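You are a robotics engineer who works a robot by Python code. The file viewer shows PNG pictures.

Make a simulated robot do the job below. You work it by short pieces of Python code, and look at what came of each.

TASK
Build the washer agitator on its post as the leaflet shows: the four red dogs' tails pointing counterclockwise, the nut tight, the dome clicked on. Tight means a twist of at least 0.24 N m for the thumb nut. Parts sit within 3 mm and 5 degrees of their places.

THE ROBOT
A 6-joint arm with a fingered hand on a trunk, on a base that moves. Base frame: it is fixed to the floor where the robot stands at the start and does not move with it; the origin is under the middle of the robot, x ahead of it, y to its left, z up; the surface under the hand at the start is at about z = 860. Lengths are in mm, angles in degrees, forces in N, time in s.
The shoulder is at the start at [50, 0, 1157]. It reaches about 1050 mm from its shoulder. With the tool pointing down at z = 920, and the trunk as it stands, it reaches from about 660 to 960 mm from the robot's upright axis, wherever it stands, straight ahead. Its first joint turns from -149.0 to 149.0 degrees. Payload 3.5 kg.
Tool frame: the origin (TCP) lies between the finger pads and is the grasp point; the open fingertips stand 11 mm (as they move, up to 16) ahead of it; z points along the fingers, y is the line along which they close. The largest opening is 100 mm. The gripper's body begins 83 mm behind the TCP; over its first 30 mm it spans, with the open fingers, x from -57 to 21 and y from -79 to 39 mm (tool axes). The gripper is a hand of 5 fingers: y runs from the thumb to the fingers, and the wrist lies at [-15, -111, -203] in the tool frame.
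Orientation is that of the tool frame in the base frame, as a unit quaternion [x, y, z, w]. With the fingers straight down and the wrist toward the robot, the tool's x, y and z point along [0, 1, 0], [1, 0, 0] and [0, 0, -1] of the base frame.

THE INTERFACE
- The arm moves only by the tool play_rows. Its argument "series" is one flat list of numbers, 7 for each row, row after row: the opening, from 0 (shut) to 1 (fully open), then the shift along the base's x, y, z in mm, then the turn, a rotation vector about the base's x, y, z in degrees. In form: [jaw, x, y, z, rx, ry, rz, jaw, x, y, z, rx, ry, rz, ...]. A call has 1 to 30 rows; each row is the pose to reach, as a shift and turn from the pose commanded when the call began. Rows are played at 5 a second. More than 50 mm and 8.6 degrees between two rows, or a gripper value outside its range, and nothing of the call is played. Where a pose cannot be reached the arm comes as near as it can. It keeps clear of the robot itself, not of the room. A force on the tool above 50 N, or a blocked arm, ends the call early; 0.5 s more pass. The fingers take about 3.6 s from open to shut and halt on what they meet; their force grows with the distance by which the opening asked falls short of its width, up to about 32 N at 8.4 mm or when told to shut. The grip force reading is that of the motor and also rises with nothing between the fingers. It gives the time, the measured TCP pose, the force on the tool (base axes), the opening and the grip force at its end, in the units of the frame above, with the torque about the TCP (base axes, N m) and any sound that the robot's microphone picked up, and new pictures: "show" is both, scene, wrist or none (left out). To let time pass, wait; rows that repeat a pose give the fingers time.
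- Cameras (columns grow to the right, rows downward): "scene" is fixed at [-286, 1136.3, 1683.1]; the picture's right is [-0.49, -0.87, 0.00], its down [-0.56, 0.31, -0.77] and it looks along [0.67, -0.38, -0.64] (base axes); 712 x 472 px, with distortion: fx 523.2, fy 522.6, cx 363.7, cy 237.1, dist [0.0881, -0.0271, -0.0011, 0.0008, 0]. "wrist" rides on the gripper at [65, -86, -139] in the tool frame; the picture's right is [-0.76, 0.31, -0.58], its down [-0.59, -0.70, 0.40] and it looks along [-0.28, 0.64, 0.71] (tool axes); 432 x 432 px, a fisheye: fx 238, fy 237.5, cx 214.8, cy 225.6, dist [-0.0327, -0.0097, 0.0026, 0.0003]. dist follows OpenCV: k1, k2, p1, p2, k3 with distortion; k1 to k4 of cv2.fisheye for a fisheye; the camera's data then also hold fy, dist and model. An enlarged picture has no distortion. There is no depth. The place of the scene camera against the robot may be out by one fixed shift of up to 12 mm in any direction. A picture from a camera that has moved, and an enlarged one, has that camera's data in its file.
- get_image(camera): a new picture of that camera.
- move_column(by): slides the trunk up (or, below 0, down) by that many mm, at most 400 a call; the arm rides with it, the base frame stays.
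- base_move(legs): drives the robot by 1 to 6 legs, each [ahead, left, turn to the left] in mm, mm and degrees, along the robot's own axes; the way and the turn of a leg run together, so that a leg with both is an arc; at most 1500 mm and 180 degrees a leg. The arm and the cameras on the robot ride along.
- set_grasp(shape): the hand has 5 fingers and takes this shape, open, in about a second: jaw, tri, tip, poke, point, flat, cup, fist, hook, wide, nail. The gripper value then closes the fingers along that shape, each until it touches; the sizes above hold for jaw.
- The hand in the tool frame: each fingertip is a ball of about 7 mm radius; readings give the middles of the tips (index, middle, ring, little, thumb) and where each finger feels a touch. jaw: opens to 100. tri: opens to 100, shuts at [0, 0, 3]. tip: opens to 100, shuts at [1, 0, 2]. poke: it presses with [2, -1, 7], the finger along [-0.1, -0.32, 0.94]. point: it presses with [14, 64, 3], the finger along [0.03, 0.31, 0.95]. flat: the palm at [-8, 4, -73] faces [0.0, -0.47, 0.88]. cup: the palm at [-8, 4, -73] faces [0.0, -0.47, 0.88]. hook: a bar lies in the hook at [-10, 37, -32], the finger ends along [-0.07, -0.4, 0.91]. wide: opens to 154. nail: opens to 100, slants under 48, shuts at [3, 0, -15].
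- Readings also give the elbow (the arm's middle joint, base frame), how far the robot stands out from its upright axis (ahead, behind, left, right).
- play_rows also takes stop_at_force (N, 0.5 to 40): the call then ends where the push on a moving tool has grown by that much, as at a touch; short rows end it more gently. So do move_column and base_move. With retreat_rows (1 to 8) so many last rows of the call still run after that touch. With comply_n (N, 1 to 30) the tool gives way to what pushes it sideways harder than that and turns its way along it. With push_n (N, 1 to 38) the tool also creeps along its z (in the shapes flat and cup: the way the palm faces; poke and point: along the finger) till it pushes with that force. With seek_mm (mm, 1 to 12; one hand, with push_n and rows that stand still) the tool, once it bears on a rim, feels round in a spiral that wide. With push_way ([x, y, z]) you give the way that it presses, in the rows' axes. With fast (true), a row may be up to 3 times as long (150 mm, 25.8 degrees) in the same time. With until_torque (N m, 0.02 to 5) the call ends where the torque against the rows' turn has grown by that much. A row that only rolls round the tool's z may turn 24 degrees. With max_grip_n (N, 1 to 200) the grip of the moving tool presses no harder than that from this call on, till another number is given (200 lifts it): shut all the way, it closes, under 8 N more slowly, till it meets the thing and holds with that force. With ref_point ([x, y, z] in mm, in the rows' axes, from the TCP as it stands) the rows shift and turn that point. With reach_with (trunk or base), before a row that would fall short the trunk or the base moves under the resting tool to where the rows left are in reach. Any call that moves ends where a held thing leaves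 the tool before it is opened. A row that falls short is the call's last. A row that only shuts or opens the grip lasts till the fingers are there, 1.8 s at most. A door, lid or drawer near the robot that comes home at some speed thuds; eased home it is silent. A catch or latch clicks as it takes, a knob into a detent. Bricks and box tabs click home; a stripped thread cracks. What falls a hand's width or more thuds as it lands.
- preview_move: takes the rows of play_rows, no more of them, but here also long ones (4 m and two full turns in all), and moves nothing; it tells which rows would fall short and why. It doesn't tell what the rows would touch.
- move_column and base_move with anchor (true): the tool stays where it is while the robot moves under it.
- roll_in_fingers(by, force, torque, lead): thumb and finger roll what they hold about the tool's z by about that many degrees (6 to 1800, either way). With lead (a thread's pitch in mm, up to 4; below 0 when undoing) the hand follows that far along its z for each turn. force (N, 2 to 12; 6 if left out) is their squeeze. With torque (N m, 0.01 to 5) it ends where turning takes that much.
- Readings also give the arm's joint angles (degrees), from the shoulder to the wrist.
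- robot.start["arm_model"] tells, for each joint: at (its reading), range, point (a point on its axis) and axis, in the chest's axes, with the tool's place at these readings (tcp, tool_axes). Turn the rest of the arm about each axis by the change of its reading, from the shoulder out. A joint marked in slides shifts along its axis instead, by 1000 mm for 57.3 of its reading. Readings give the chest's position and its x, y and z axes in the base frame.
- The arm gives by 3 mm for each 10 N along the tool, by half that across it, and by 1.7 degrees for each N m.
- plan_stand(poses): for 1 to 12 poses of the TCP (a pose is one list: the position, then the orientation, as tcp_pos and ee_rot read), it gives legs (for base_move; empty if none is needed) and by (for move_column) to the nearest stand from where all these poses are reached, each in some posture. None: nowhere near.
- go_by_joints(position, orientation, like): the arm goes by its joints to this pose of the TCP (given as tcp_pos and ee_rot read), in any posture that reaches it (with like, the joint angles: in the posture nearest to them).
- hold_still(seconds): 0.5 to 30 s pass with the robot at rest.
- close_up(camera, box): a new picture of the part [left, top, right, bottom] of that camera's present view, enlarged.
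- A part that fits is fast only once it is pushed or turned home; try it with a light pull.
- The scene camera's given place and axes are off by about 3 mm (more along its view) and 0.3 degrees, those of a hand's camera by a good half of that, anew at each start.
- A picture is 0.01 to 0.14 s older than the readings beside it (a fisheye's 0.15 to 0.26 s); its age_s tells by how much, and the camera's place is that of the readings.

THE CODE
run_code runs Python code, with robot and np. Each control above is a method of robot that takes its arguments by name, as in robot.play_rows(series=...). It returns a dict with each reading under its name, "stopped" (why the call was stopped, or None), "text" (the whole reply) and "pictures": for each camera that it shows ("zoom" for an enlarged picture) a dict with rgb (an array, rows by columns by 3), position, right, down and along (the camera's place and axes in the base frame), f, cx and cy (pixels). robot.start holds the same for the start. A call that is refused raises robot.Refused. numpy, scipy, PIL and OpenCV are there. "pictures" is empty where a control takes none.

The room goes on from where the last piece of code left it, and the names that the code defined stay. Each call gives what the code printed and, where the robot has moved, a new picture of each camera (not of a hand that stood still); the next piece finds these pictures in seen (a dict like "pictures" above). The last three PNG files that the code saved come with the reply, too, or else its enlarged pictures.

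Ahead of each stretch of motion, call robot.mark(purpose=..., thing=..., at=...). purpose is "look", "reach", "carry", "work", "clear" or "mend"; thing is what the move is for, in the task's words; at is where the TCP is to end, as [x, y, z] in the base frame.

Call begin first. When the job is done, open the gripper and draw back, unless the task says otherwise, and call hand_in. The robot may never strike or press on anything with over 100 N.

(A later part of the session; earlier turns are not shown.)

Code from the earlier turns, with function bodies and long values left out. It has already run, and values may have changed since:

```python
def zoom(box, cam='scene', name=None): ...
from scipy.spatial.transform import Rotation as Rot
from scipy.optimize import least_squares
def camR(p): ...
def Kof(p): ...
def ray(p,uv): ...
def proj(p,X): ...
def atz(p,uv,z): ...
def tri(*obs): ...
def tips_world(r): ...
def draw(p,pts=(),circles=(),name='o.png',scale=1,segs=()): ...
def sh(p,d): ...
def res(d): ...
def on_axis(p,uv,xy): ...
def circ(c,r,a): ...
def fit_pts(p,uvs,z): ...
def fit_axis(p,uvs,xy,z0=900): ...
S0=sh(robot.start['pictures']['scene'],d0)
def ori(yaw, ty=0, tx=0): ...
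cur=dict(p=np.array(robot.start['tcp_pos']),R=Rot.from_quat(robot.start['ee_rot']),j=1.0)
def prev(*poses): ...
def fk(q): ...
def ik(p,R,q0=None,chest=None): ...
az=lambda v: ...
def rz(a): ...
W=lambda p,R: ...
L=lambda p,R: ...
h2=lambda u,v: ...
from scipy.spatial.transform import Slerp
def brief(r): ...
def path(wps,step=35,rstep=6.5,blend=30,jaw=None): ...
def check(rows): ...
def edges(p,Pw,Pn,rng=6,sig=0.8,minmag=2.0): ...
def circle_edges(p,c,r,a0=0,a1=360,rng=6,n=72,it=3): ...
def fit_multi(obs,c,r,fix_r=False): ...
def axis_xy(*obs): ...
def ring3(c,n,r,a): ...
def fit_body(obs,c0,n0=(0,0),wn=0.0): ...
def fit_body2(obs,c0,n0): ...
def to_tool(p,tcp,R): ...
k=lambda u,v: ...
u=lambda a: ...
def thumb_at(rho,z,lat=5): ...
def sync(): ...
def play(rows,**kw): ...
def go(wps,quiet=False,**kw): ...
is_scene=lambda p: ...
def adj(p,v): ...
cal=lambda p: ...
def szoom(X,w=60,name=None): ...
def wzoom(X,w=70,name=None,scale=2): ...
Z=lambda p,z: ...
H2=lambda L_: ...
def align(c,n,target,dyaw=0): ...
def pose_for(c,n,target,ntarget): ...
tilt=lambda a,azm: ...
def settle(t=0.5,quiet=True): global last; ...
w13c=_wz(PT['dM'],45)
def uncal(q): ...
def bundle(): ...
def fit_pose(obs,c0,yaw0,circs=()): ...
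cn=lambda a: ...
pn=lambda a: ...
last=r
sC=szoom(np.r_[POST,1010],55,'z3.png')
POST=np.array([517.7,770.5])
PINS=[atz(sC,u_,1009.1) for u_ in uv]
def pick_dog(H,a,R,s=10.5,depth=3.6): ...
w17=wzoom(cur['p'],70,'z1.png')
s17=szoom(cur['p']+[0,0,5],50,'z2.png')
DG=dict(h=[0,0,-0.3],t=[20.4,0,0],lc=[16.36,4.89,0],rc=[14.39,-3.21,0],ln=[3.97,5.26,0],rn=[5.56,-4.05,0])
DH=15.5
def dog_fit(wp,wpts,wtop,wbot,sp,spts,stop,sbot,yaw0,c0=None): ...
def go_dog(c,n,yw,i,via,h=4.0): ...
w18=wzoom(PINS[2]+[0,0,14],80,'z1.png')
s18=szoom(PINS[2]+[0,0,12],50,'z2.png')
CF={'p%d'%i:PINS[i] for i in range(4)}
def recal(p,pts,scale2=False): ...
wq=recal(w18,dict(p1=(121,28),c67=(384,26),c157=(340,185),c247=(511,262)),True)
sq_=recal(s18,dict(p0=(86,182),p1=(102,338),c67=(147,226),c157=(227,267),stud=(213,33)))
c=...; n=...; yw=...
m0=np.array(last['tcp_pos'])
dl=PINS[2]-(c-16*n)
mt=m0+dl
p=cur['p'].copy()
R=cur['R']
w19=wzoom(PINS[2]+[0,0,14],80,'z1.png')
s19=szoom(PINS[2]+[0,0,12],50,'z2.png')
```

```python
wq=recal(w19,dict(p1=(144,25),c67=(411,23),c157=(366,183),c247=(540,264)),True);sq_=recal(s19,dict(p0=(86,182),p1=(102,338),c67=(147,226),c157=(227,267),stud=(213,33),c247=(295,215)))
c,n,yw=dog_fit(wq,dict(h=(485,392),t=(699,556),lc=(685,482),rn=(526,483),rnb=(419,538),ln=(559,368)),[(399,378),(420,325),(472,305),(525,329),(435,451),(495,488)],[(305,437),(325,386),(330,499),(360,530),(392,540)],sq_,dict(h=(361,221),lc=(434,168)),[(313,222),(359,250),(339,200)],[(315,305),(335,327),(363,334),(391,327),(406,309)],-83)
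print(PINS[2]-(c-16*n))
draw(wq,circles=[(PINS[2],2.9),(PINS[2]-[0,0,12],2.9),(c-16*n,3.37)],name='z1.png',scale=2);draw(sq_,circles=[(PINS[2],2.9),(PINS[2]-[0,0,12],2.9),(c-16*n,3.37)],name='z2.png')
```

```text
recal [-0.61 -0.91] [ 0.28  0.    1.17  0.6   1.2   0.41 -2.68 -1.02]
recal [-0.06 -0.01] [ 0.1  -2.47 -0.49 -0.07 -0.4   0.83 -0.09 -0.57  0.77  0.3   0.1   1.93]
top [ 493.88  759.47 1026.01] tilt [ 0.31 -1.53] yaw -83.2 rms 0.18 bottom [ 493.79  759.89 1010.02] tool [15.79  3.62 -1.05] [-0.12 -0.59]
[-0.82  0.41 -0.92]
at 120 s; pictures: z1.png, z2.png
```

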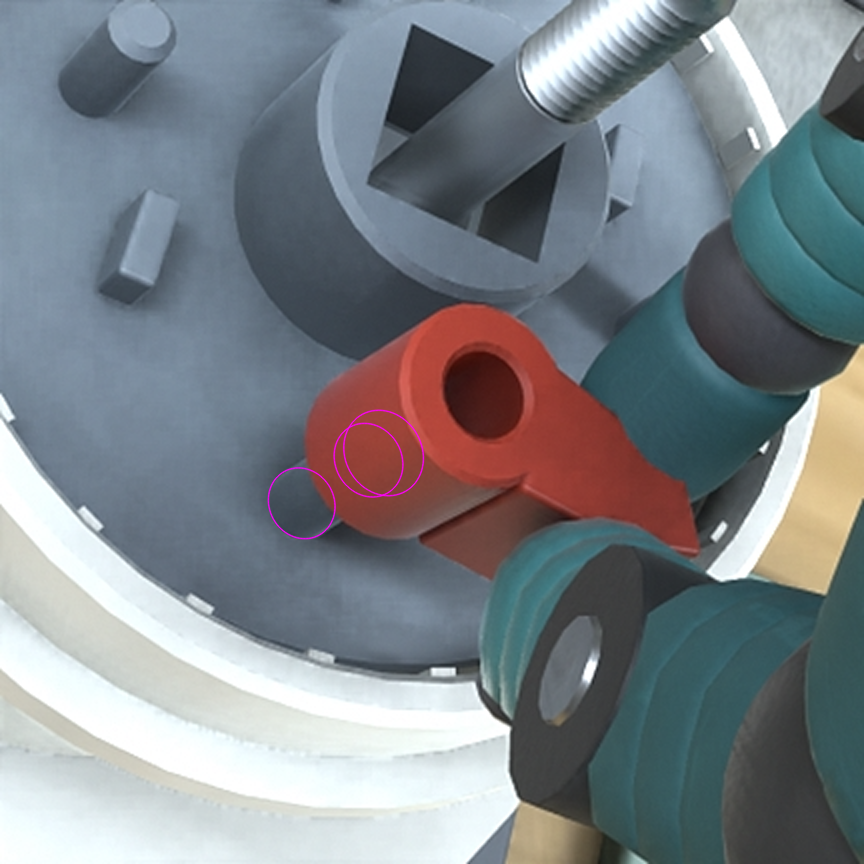

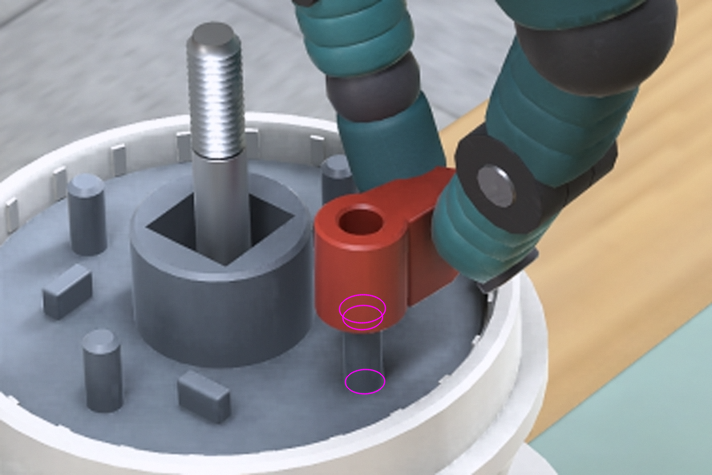

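```python
p=cur['p']+[-0.4,0.2,0]
r=play([(0,p-[0,0,d],R) for d in (0.7,2,3.5,5,6.5,8,9.5,11,12)],stop_at_force=2.5);settle()
w19=wzoom(PINS[2]+[0,0,4],80,'z1.png');s19=szoom(PINS[2]+[0,0,8],50,'z2.png')
```

```text
t: 122.6 | tcp_pos: [492.9, 742.8, 1012.9] | ee_rot: [0.634, 0.773, 0.004, -0.013] | ft_force: [0.1, -0.9, 1.4] | torque: [-0.01, 0.03, -0.02] | width: 14.6 | grasp_force: 6.8 | shape: tip | fingertips: [[2.0, 10.4, 0.8], [-7.8, -16.5, -48.9], [-23.2, -19.5, -55.8], [-32.4, -17.2, -63.6], [0.8, -7.7, 2.4]] | touch: [[2.4, 6.5, 2.2], -, -, -, [2.7, -3.6, 4.1]] | joint angles: [-27.6, 95.1, 0.0, 11.7, -9.8, -60.0, 19.2] | joints allow a turn about the tool's z of: [90.0, -80.0] | stopped in row 9: the force on the tool changed by as much as was asked; the commanded pose now lies on the row's line, as far along as the tool got
err [-0.68 -0.95  0.  ] [-0.02  0.1   0.48]
at 123 s; pictures: scene, wrist, z1.png, z2.png
```

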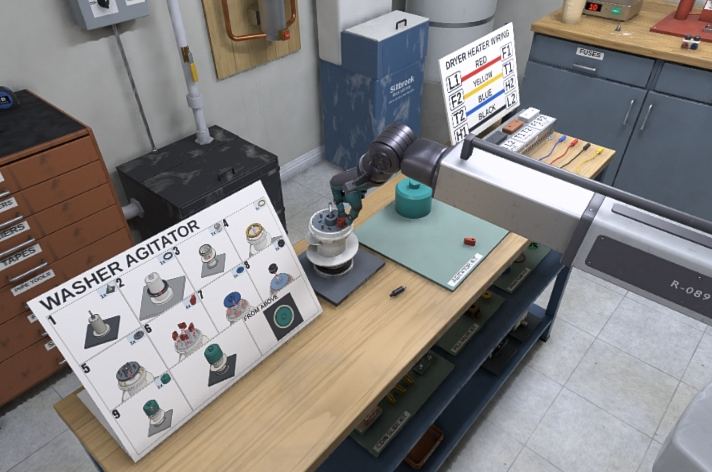

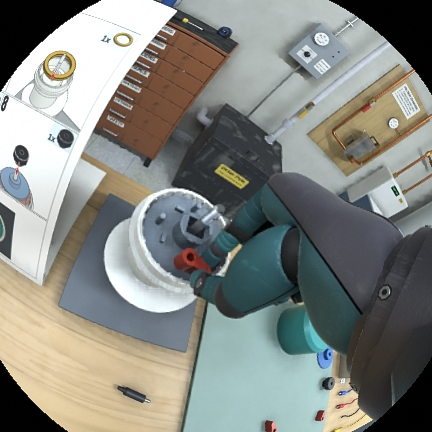

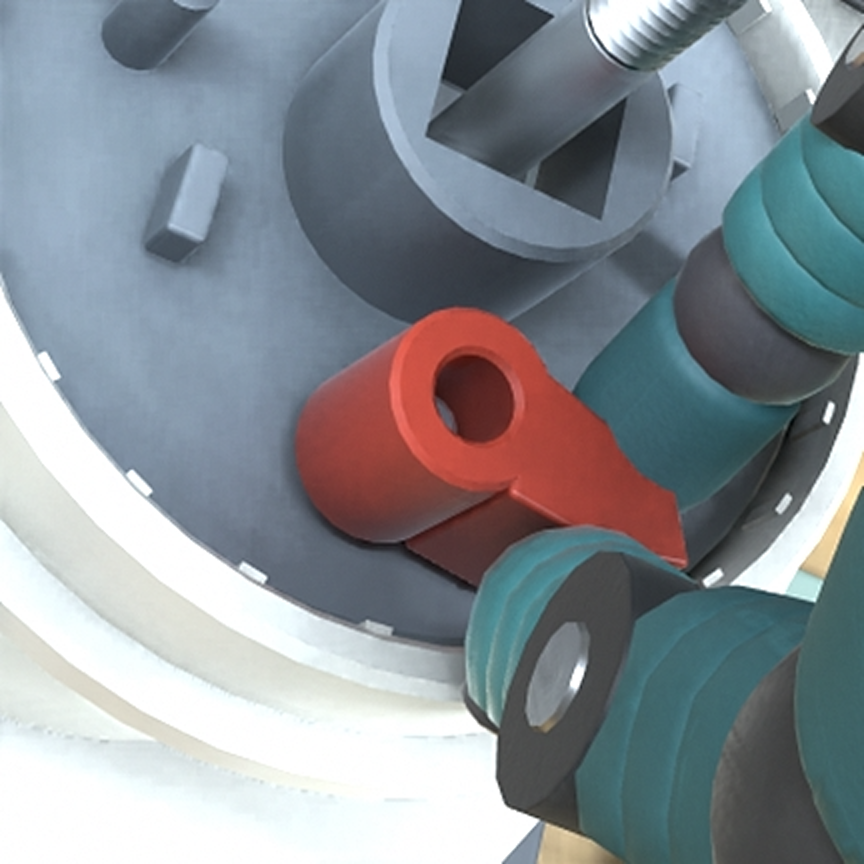

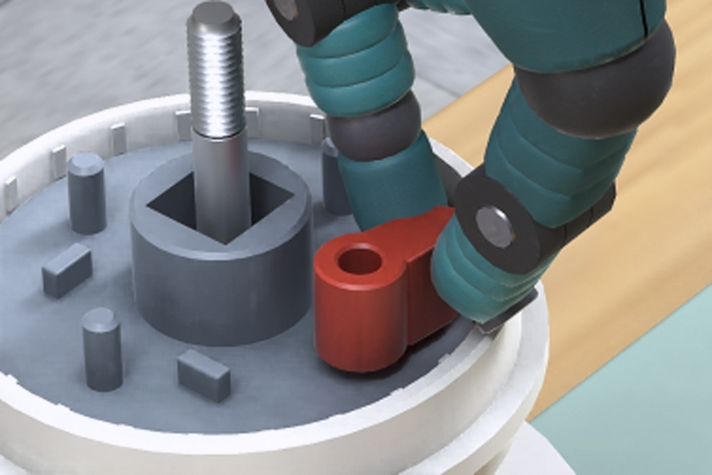

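```python
def release_dog():
    p=cur['p'].copy();R=cur['R']
    robot.mark(purpose='clear',thing='red dog',at=[float(p[0]),float(p[1]),1060])
    play([(0.14,p,R),(0.14,p,R)],quiet=True)
    return p,R
def to_dog(g,Rg,via=None):
    p=cur['p'].copy();R=cur['R'];sl=Slerp([0,1],Rot.concatenate([R,Rg]))
    robot.mark(purpose='reach',thing='red dog',at=[float(g[0]),float(g[1]),884])
    rows=path([(p+[0,0,25],R),(Z(p,1068),R),(Z(p+0.45*(g-p),1060) if via is None else via,sl(0.45)),(Z(g,950),Rg),(Z(g,903),Rg)],step=33,rstep=7,blend=14)
    rows=[(0.14 if i<3 else 0.24,a,b) for i,(j,a,b) in enumerate(rows)];assert check(rows)
    play(rows,quiet=True);settle(quiet=False)
release_dog()
q=cal(w13c);hM=atz(q,(241.5,149),885.4);aM=az(atz(q,(324,7),885.4)-hM);print(hM,aM)
RM=ori(aM-90+1.5);to_dog(hM+10.5*u(aM),RM)
w16=wzoom(hM+6*u(aM),70,'z1.png');sD=szoom(np.r_[POST,1010],55,'z3.png')
```

```text
[424.68 446.39 885.4 ] 42.82739456272888
15 rows; bad [] min [-27.91  84.97   0.     5.3  -34.06 -71.72  19.48] max [-13.93  99.88   0.    11.93 -10.19 -61.26  67.96]
t: 128.9 | tcp_pos: [431.8, 454.0, 903.8] | ee_rot: [0.926, 0.378, -0.002, 0.001] | ft_force: [0.4, -0.3, 0.6] | mean force: [0.11, 0.05, 0.14] | torque: [-0.02, 0.0, 0.03] | width: 22.0 | grasp_force: 0.0 | shape: tip | fingertips: [[0.0, 19.2, 4.5], [-8.7, -12.5, -33.8], [-24.1, -17.6, -40.6], [-33.3, -16.0, -48.9], [-0.1, -19.8, 3.5]] | joint angles: [-13.8, 85.1, 0.0, 5.5, -34.1, -68.3, 67.6]
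at 129 s; pictures: scene, wrist, z1.png, z3.png
```

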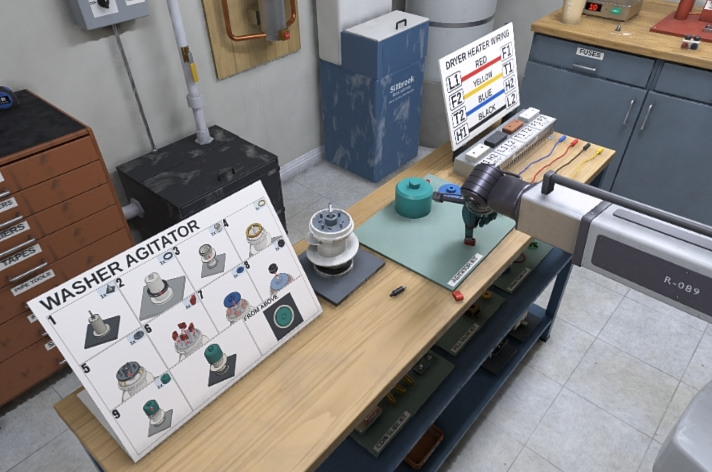

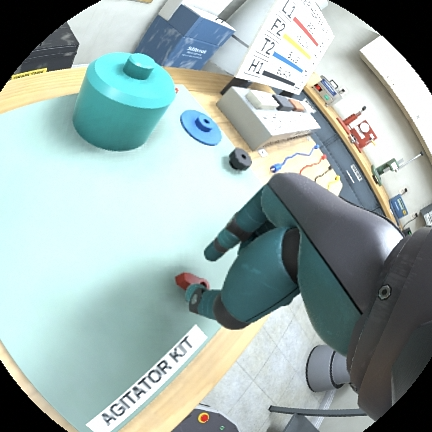

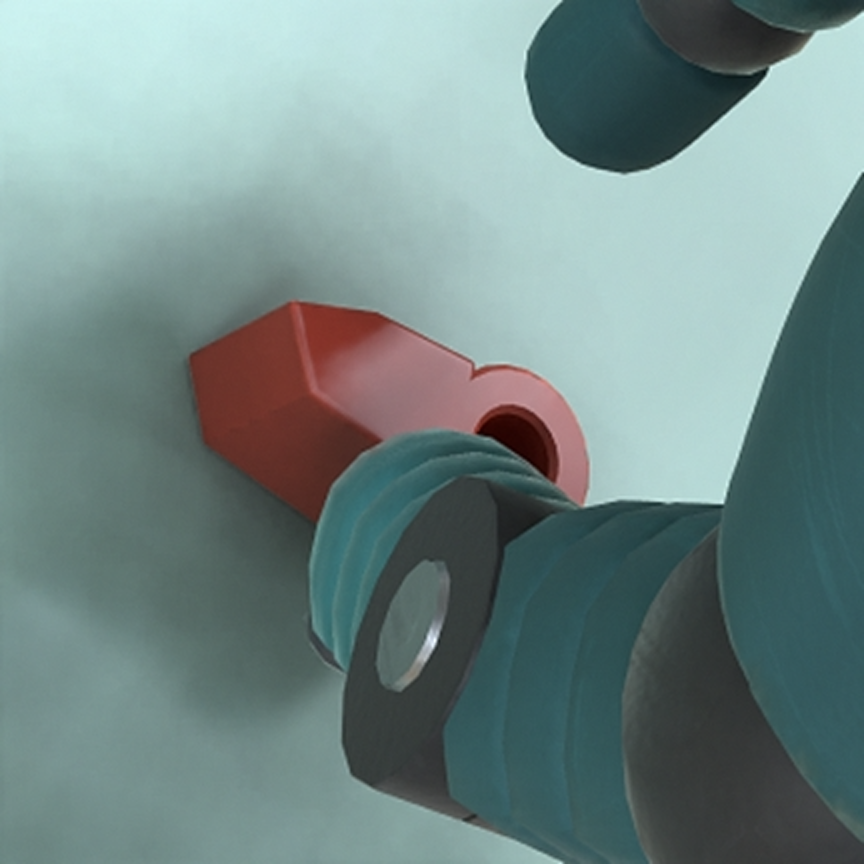

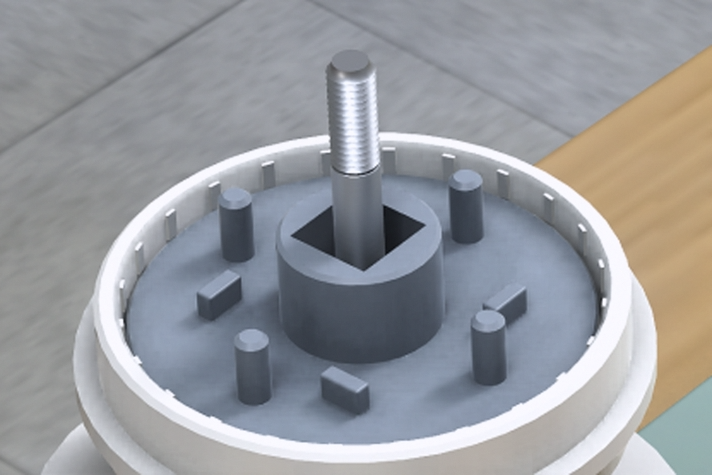

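```python
X=atz(cal(S0),(458,296),868);print(X)
sL=szoom(X,30,'z1.png');sL2=szoom(X,120,'z2.png')
```

```text
[305.51 578.75 868.  ]
at 129 s; pictures: z1.png, z2.png
```

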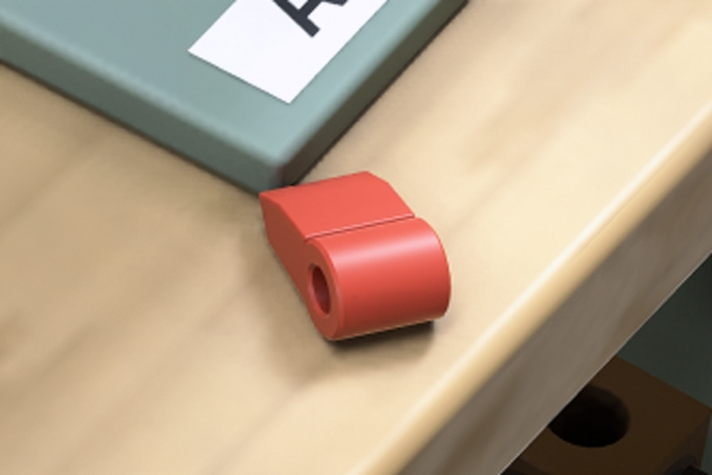

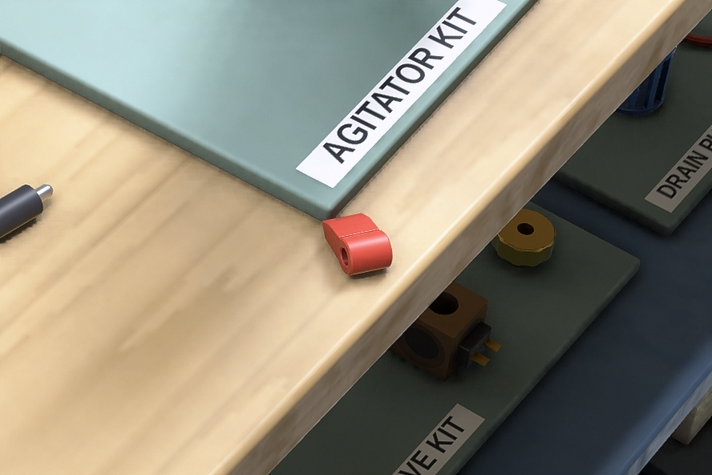

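```python
def upd_cam(s,pins,cors):
    global PINS
    for i,u_ in pins.items(): PINS[i]=atz(s,u_,1009.1);CF['p%d'%i]=PINS[i]
    for k_,u_ in cors.items(): CF[k_]=atz(s,u_,1014.0)
    CF['c337']=CF['c67']+CF['c247']-CF['c157'];print(PINS)
upd_cam(sD,{0:(235,193),1:(251,336),2:(487.5,316.5),3:(465.5,176.5)},dict(c67=(290,236),c157=(365,271),c247=(426,225)));print(on_axis(sD,(350,60),POST))
ob=[(w16,DG[k_],h2(*v)) for k_,v in dict(t=(292,301),tb=(189,355),lc=(309,393),lcb=(204,441),rc=(378,312),rn=(473,362)).items()]
f=lambda v:np.concatenate([proj(w16,np.r_[v[:2],885.4]+rz(v[2]).apply(X))[0]-uv for _,X,uv in ob]);s=least_squares(f,[hM[0],hM[1],aM]);print(s.x,np.std(s.fun))
H=np.r_[s.x[:2],885.4];g=pick_dog(H,aM,RM,s=11.5,depth=4.0)
robot.mark(purpose='carry',thing='red dog',at=[542,792,1014])
r=play([(0,g+[0,0,d],RM) for d in (6,16,30)],quiet=True)
w17=wzoom(cur['p'],70,'z1.png');s17=szoom(cur['p']+[0,0,0],50,'z2.png')
```

```text
[array([ 543.22,  780.94, 1009.1 ]), array([ 507.29,  795.4 , 1009.1 ]), array([ 493.17,  759.86, 1009.1 ]), array([ 528.59,  745.62, 1009.1 ])]
[ 517.74  770.59 1048.42]
[424.2  445.43  44.35] 0.8171618894564326
t: 131.9 | tcp_pos: [432.0, 449.9, 885.2] | ee_rot: [0.926, 0.378, -0.002, 0.001] | ft_force: [-0.9, 0.1, -0.2] | mean force: [-0.05, 0.04, 0.03] | torque: [0.01, -0.01, 0.0] | width: 3.8 | grasp_force: 7.0 | shape: tip | fingertips: [[2.0, 11.0, 3.5], [-9.6, -14.7, -36.2], [-23.5, -18.0, -47.9], [-31.8, -18.6, -57.3], [0.5, -7.9, 2.6]] | touch: [[0.7, 6.1, 2.7], -, -, -, [0.3, -2.8, 2.8]] | joint angles: [-13.6, 83.1, 0.0, 5.6, -34.5, -66.5, 68.6] | joints allow a turn about the tool's z of: [90.0, -190.0]
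err [-0.8  -2.33  2.2 ] [-0.19  0.17  0.08]
at 133 s; pictures: scene, wrist, z1.png, z2.png
```

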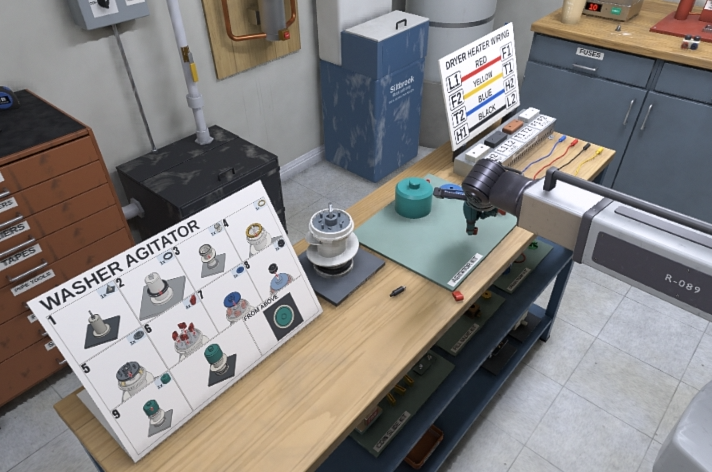

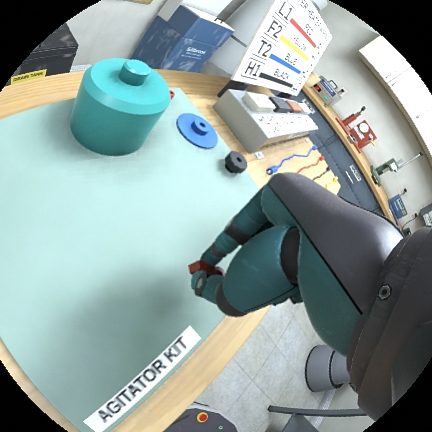

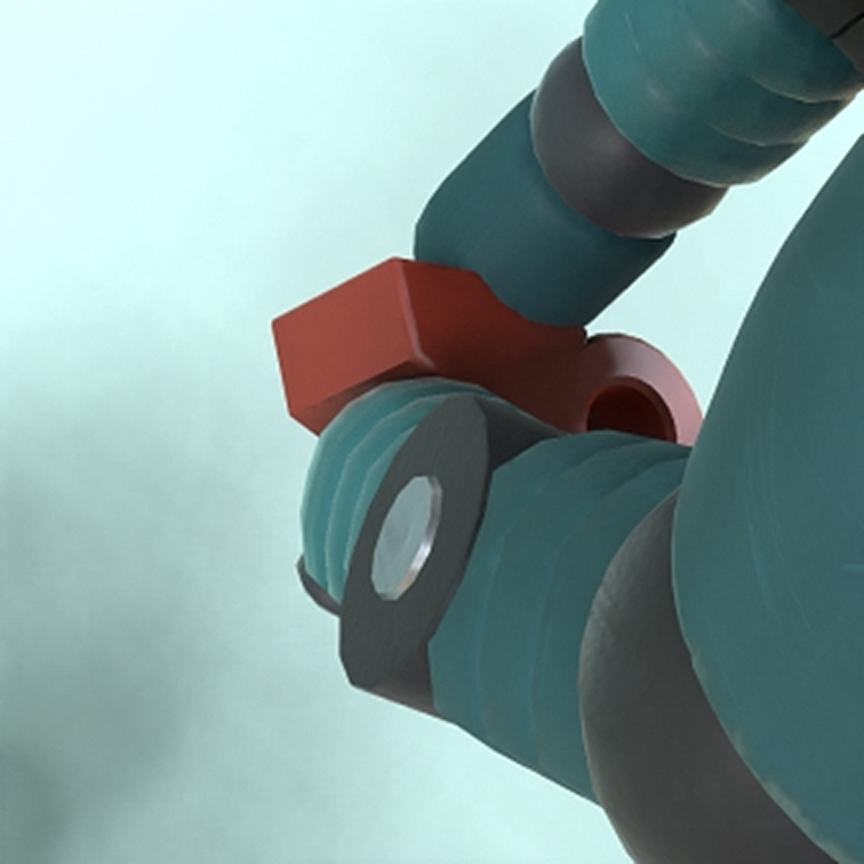

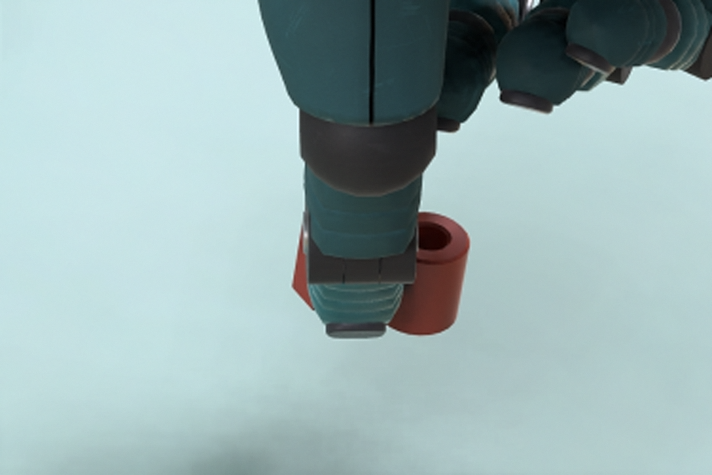

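```python
c,n,yw=dog_fit(w17,dict(t=(394,258),tb=(272,321),lc=(412,364),lcb=(290,417),rn=(586,326)),[(625,333),(670,358),(700,410)],[],s17,dict(h=(431,236),tb=(292,286)),[(430,211),(460,224),(470,242)],[(390,327),(420,335),(448,329),(457,315)],44)
ctA=Rot.from_quat(last['ee_rot']).inv().apply(c-last['tcp_pos'])
go_dog(c,n,yw,0,[500,640,1075],h=4.5)
w18=wzoom(PINS[0]+[0,0,10],110,'z1.png');s18=szoom(PINS[0]+[-8,-4,12],55,'z2.png')
```

```text
top [427.79 440.67 916.23] tilt [-1.87 -3.92] yaw 46.1 rms 0.76 bottom [428.32 441.77 900.28] tool [-9.82  4.43 -2.79] [-4.33  1.51]
[ 539.06  791.58 1025.56] [-95.44   1.88 176.08]
16 rows; bad [] min [-31.96  87.04   0.     5.6  -33.48 -71.91  28.72] max [-14.75 100.11   0.    16.28 -21.38 -62.77  65.6 ]
t: 137.2 | tcp_pos: [539.3, 790.3, 1025.6] | ee_rot: [0.672, 0.74, -0.016, 0.035] | ft_force: [0.4, 0.0, 0.0] | mean force: [-0.26, -0.05, -0.32] | torque: [0.0, 0.0, -0.02] | width: 2.6 | grasp_force: 6.5 | shape: tip | fingertips: [[1.7, 10.6, 3.1], [-8.4, -15.5, -49.0], [-22.6, -18.8, -54.2], [-31.8, -17.6, -62.1], [0.9, -7.8, 2.8]] | touch: [[0.2, 6.3, 3.2], -, -, -, [-0.1, -3.1, 2.6]] | joint angles: [-31.6, 95.4, 0.0, 15.5, -21.5, -62.9, 29.0]
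at 137 s; pictures: scene, wrist, z1.png, z2.png
```

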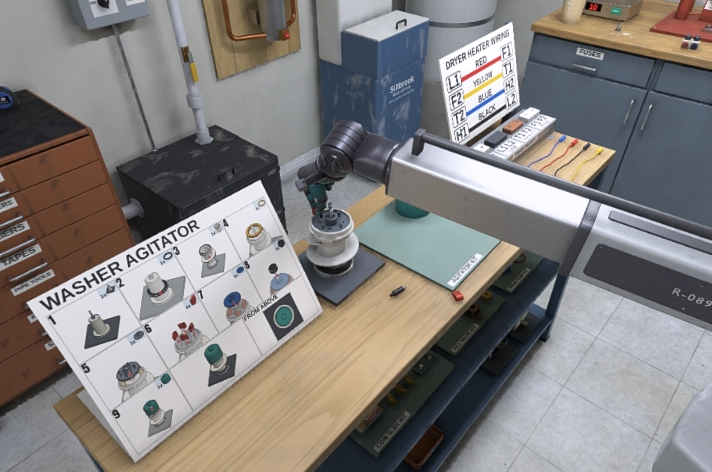

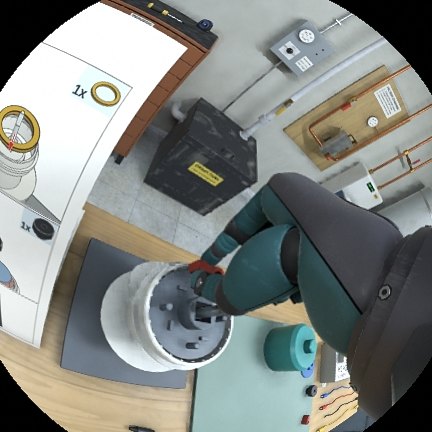

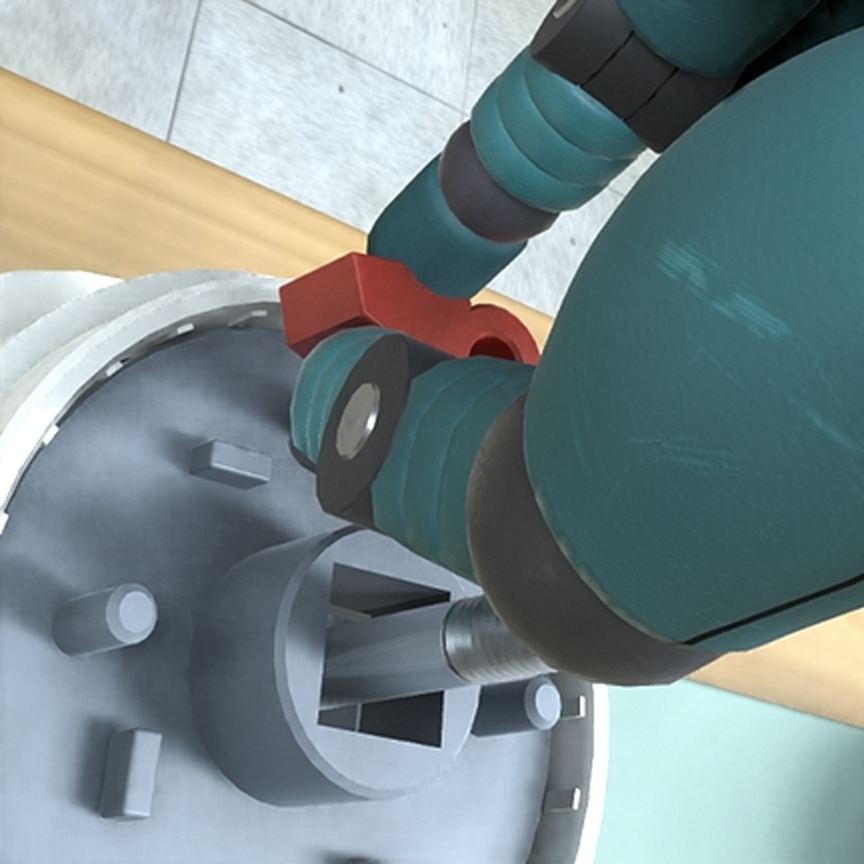

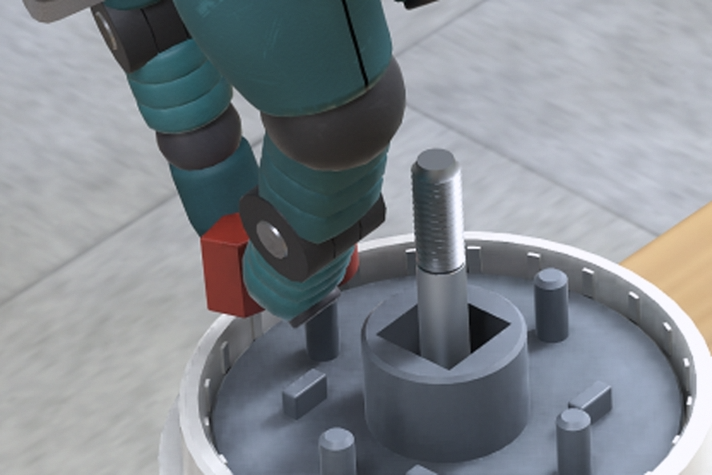

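```python
w18b=wzoom(cur['p']+[0,0,-3],45,'z1.png');s18b=szoom(PINS[0]+[-2,4,12],25,'z2.png')
```

```text
at 137 s; pictures: z1.png, z2.png
```

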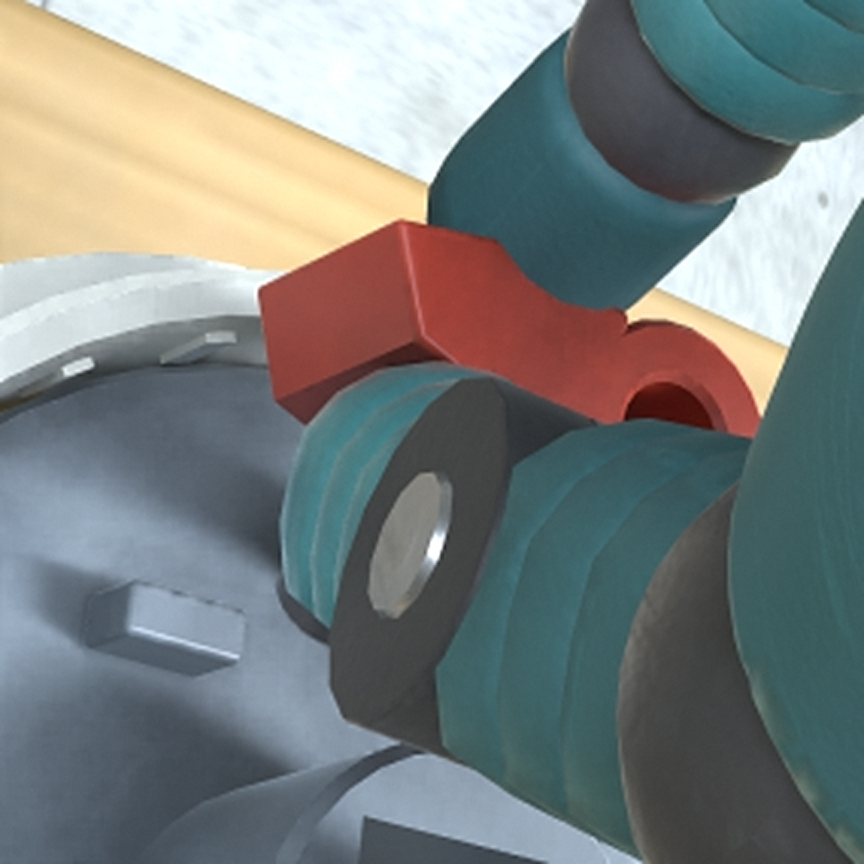

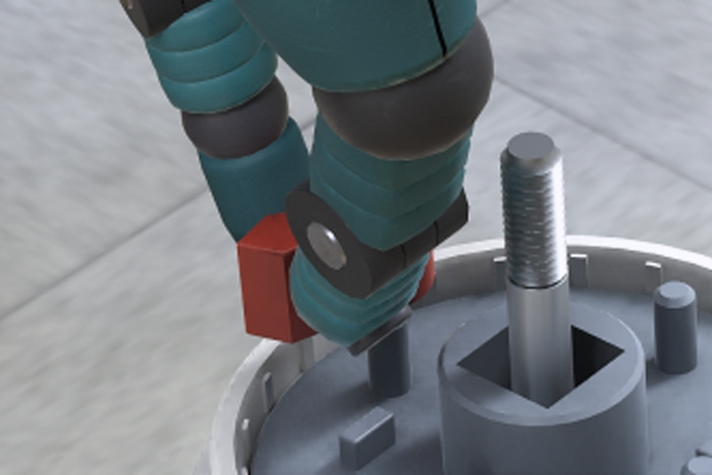

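```python
def recal3(p,pts,scale2=True):
    f=lambda v:np.r_[np.concatenate([proj(adj(p,[v[0],v[1],v[2],0,0,0]),CF[k_])[0]-(h2(*u_) if scale2 else u_) for k_,u_ in pts.items()]),v[2]*0.7]
    s=least_squares(f,[0,0,0]);print('recal',s.x,s.fun);return np.r_[s.x,0,0,0]
v=recal3(w18,dict(p1=(135,611),p3=(546,703),c67=(333,562),c157=(318,724),c247=(442,748),c337=(450,590)))
wq=adj(w18b,v);sq_=recal(s18b,dict(p3=(675,290),c67=(456,364),c157=(548,408),c247=(626,351),stud=(530,145)))
wp=dict(t=(402,220),tb=(258,290),lc=(424,339),lcb=(275,398),rn=(627,311),rc=(497,240));wt=[(665,320),(720,346),(752,400)]
c,n,yw=dog_fit(wq,wp,wt,[],sq_,dict(t=(237,243),tb=(247,334),lc=(283,252),lcb=(292,343),rc=(268,215)),[],[(434,275),(425,295)],97)
print(PINS[0]-(c-16*n))
ob=[(wq,DG[k_],h2(*v_)) for k_,v_ in wp.items()];print('wrist only',fit_pose(ob,c,97,[(wq,H2(wt),6.72,-0.5),(wq,H2([(626,415),(645,386),(675,382),(705,400)]),3.85,0)]))
print('IP',tri((wq,h2(408,545)),(sq_,(325,245))),Rot.from_quat(last['ee_rot']).inv().apply(tri((wq,h2(408,545)),(sq_,(325,245)))[0]-wq['position']))
```

```text
recal [-1.22 -1.59 -0.23] [-0.03  0.4   1.    0.04  0.17 -0.42  0.43  0.31 -0.86 -0.38 -0.66  0.01 -0.16]
recal [-0.04  0.01] [-0.54  0.11 -0.68  0.4   0.97  0.11 -0.86 -0.33  1.07 -0.28]
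top [ 544.13  781.17 1028.6 ] tilt [-3.17  2.39] yaw 93.7 rms 0.16 bottom [ 545.02  780.5  1012.64] tool [-9.75  3.99 -2.2 ] [-1.52 -1.59]
[-1.8   0.44 -3.54]
wrist only (array([ 543.38,  781.31, 1029.08]), array([-0.07,  0.05,  1.  ]), np.float64(92.61330997641164), 0.3)
IP (array([ 518.89,  799.45, 1042.17]), [0.01, 0.01]) [-55.92  66.28 124.9 ]
at 137 s; pictures: none, as the robot has not moved
```

```python
def trim(c,n,yw,i,h=1.5,k=0.8):
    n2=np.r_[n[:2]*k,1.];n2/=np.linalg.norm(n2);ya=az(PINS[i][:2]-POST)+75
    p,R=align(c-16*n,n2,PINS[i]+[0,0,h],(ya-yw+180)%360-180);p0=cur['p'].copy();sl=Slerp([0,1],Rot.concatenate([cur['R'],R]))
    play([(0,p0+(p-p0)*[.7,.7,.3],sl(.7)),(0,p,R)],quiet=True);settle()
trim(c,n,yw,0)
w18=wzoom(PINS[0]+[0,0,10],110,'z3.png');w18b=wzoom(cur['p']+[0,0,-3],45,'z1.png');s18b=szoom(PINS[0]+[-2,4,12],25,'z2.png')
```

```text
at 138 s; pictures: scene, wrist, z3.png, z1.png, z2.png
```

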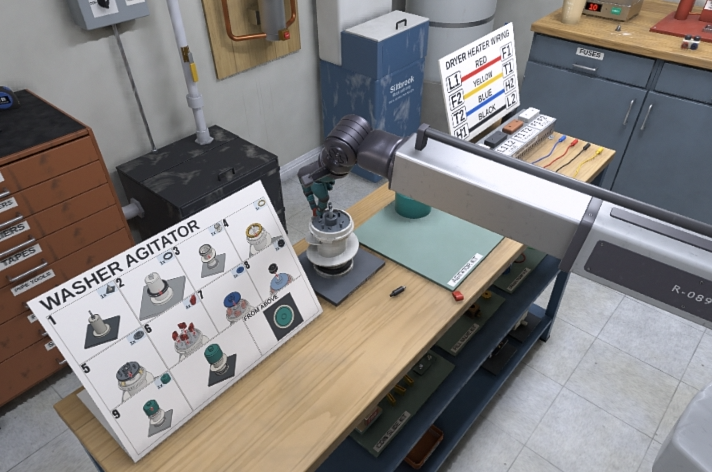

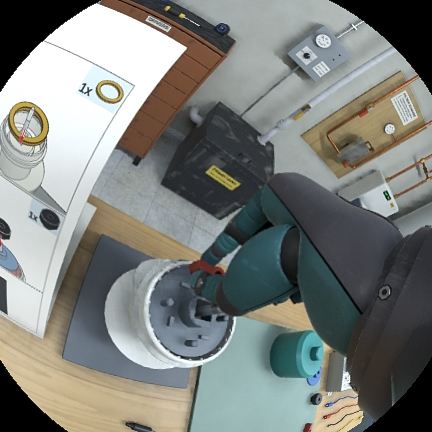

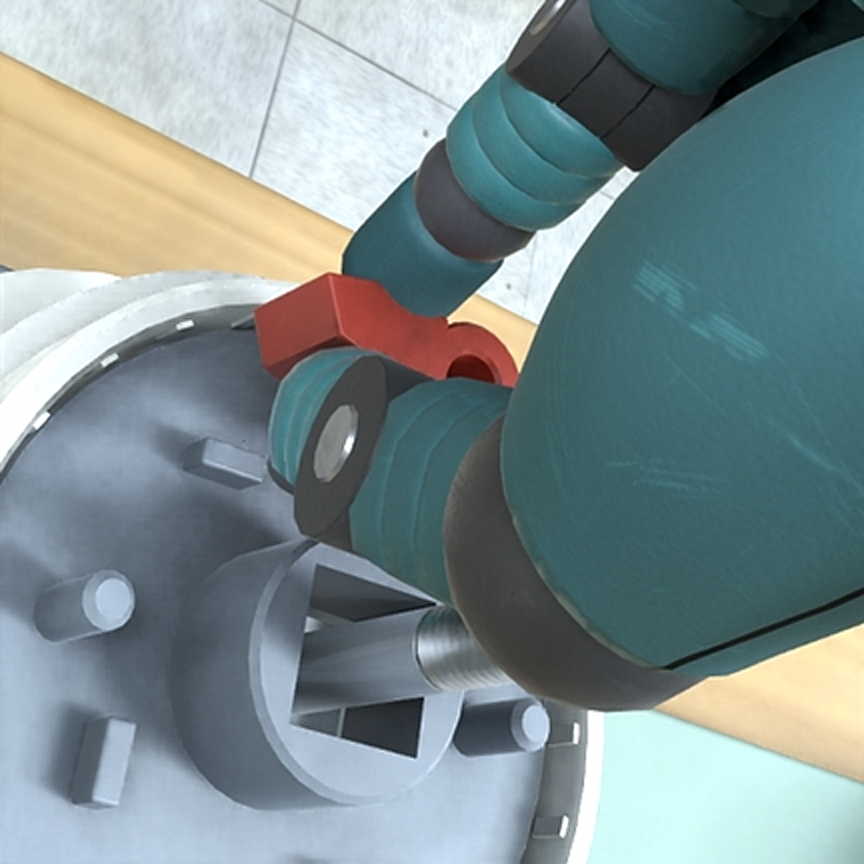

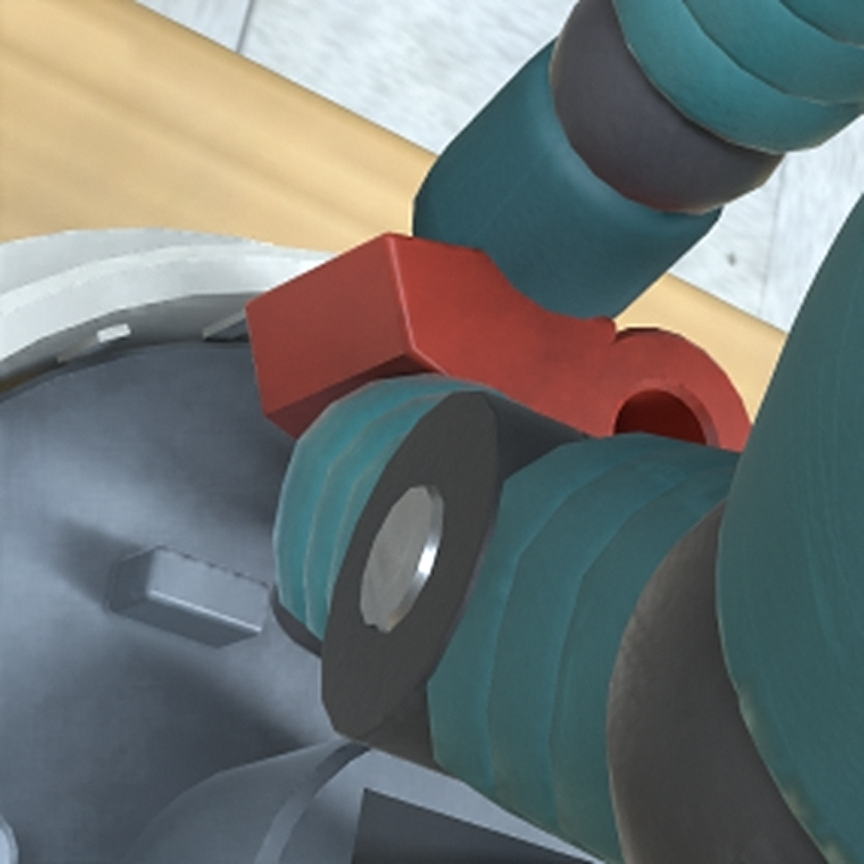

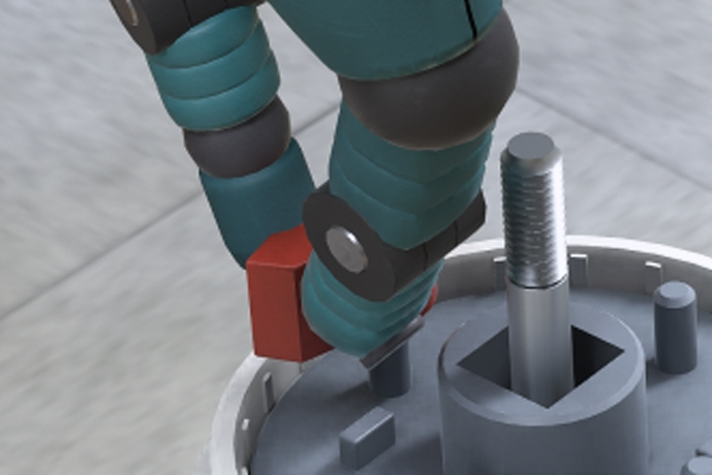

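```python
v=recal3(w18,dict(p1=(112,597),p3=(533,724),c67=(316,563),c157=(290,724),c247=(417,758),c337=(440,604)))
wq=adj(w18b,v)
wp=dict(t=(388,233),tb=(245,306),lc=(412,351),lcb=(264,413),rn=(614,320),rc=(484,251));wt=[(652,328),(707,353),(740,405)]
c,n,yw=dog_fit(wq,wp,wt,[],s18b,dict(t=(246,263),tb=(255,355),lc=(293,268),lcb=(301,362),rc=(272,235)),[],[(438,292),(430,307)],97)
dl=PINS[0]-(c-16*n);print(dl)
def insert(dl,depth=11):
    R=cur['R'];p=cur['p']+[dl[0],dl[1],0];tot=depth-dl[2]
    r=play([(0,p-[0,0,d],R) for d in np.r_[0.5,np.linspace(1.8,tot,8)]],stop_at_force=2.5);settle()
if np.hypot(*dl[:2])<1.3:
    insert(dl)
    w19=wzoom(cur['p'],80,'z1.png');s19=szoom(PINS[0]+[-2,4,6],25,'z2.png')
```

```text
recal [-1.12 -0.62 -0.05] [ 0.27  0.83  1.5   0.55  0.16 -0.13  0.69  0.16 -0.12 -0.03 -2.53 -1.45 -0.03]
top [ 543.13  781.38 1026.92] tilt [-0.93  1.45] yaw 98.0 rms 0.16 bottom [ 543.39  780.97 1010.93] tool [-10.4    5.52  -1.39] [-0.71 -1.6 ]
[-0.17 -0.03 -1.83]
t: 140.6 | tcp_pos: [536.9, 789.5, 1010.7] | ee_rot: [0.648, 0.761, -0.019, 0.01] | ft_force: [-0.4, 0.8, 0.5] | torque: [-0.03, 0.01, -0.01] | width: 2.9 | grasp_force: 7.2 | shape: tip | fingertips: [[1.7, 10.6, 3.1], [-8.4, -15.5, -49.0], [-22.6, -18.8, -54.2], [-31.8, -17.6, -62.1], [0.9, -7.8, 2.8]] | touch: [[0.7, 6.5, 2.7], -, -, -, [-0.3, -3.1, 4.0]] | joint angles: [-30.4, 94.7, 0.0, 15.5, -15.9, -62.0, 23.9] | joints allow a turn about the tool's z of: [50.0, -70.0]
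err [-0.21 -1.7  -0.55] [-0.35  0.01  0.02]
at 141 s; pictures: scene, wrist, z1.png, z2.png
```

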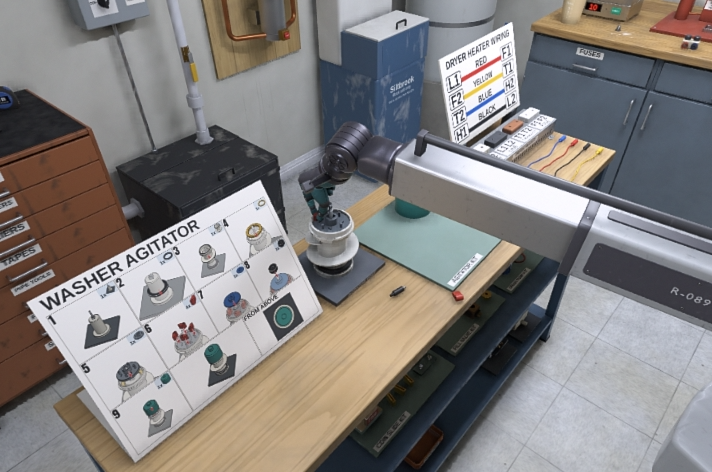

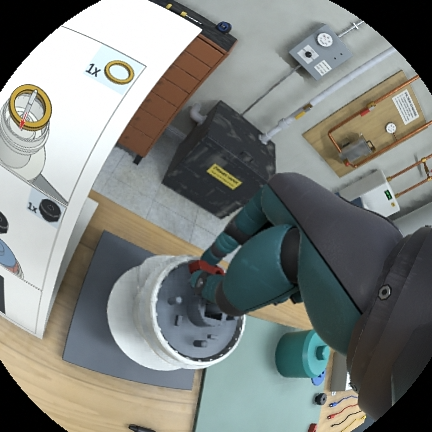

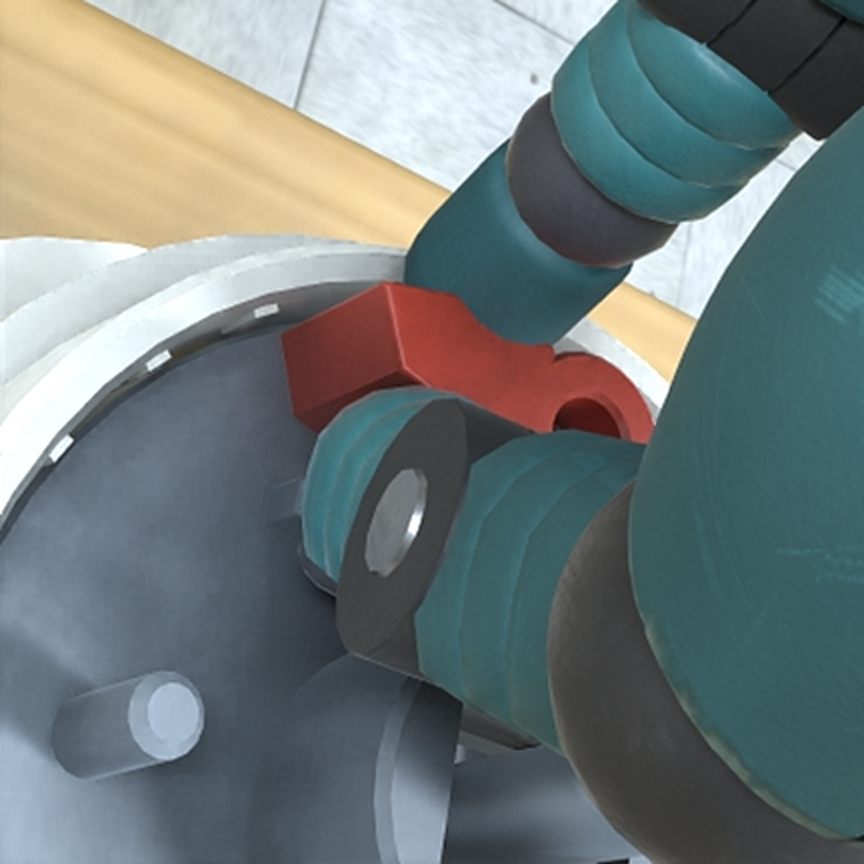

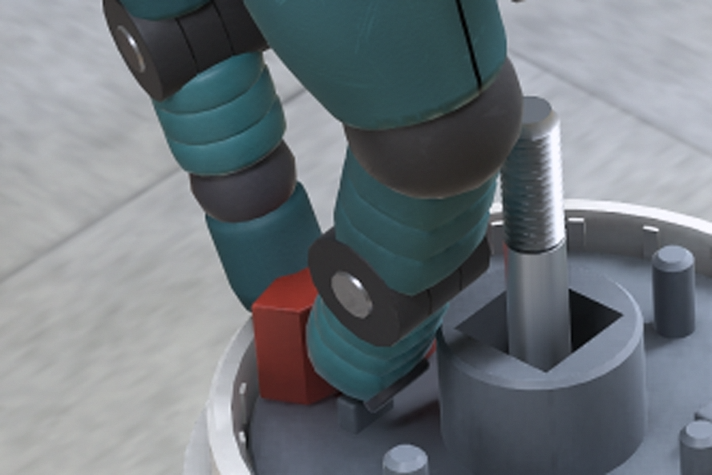

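```python
def release_dog(j,dy):
    p=cur['p'].copy();R=cur['R'];p=p+R.apply([0,dy,0]);p[2]=cur['p'][2]
    robot.mark(purpose='clear',thing='red dog',at=[float(p[0]),float(p[1]),1060])
    play([(j,cur['p'].copy()*.6+p*.4,R),(j,p,R),(j,p,R)])
release_dog(0.18,2.5)
w19=wzoom(cur['p'],80,'z1.png');s19=szoom(PINS[0]+[-2,4,6],25,'z2.png')
```

```text
t: 142.1 | tcp_pos: [539.1, 791.5, 1011.7] | ee_rot: [0.648, 0.761, -0.019, 0.01] | ft_force: [1.2, 1.1, 0.5] | torque: [-0.01, 0.03, -0.02] | width: 13.8 | grasp_force: 0.0 | shape: tip | fingertips: [[1.2, 15.7, 3.4], [-7.8, -15.9, -47.2], [-22.8, -19.1, -53.4], [-31.7, -16.9, -61.0], [0.9, -12.6, 4.0]] | touch: [-, -, -, -, [-5.5, -20.0, -1.3]] | joint angles: [-30.3, 94.6, 0.0, 15.6, -15.9, -61.9, 23.9] | joints allow a turn about the tool's z of: [50.0, -70.0]
err [-0.48 -0.1   0.45] [-0.35  0.01  0.02]
at 142 s; pictures: scene, wrist, z1.png, z2.png
```

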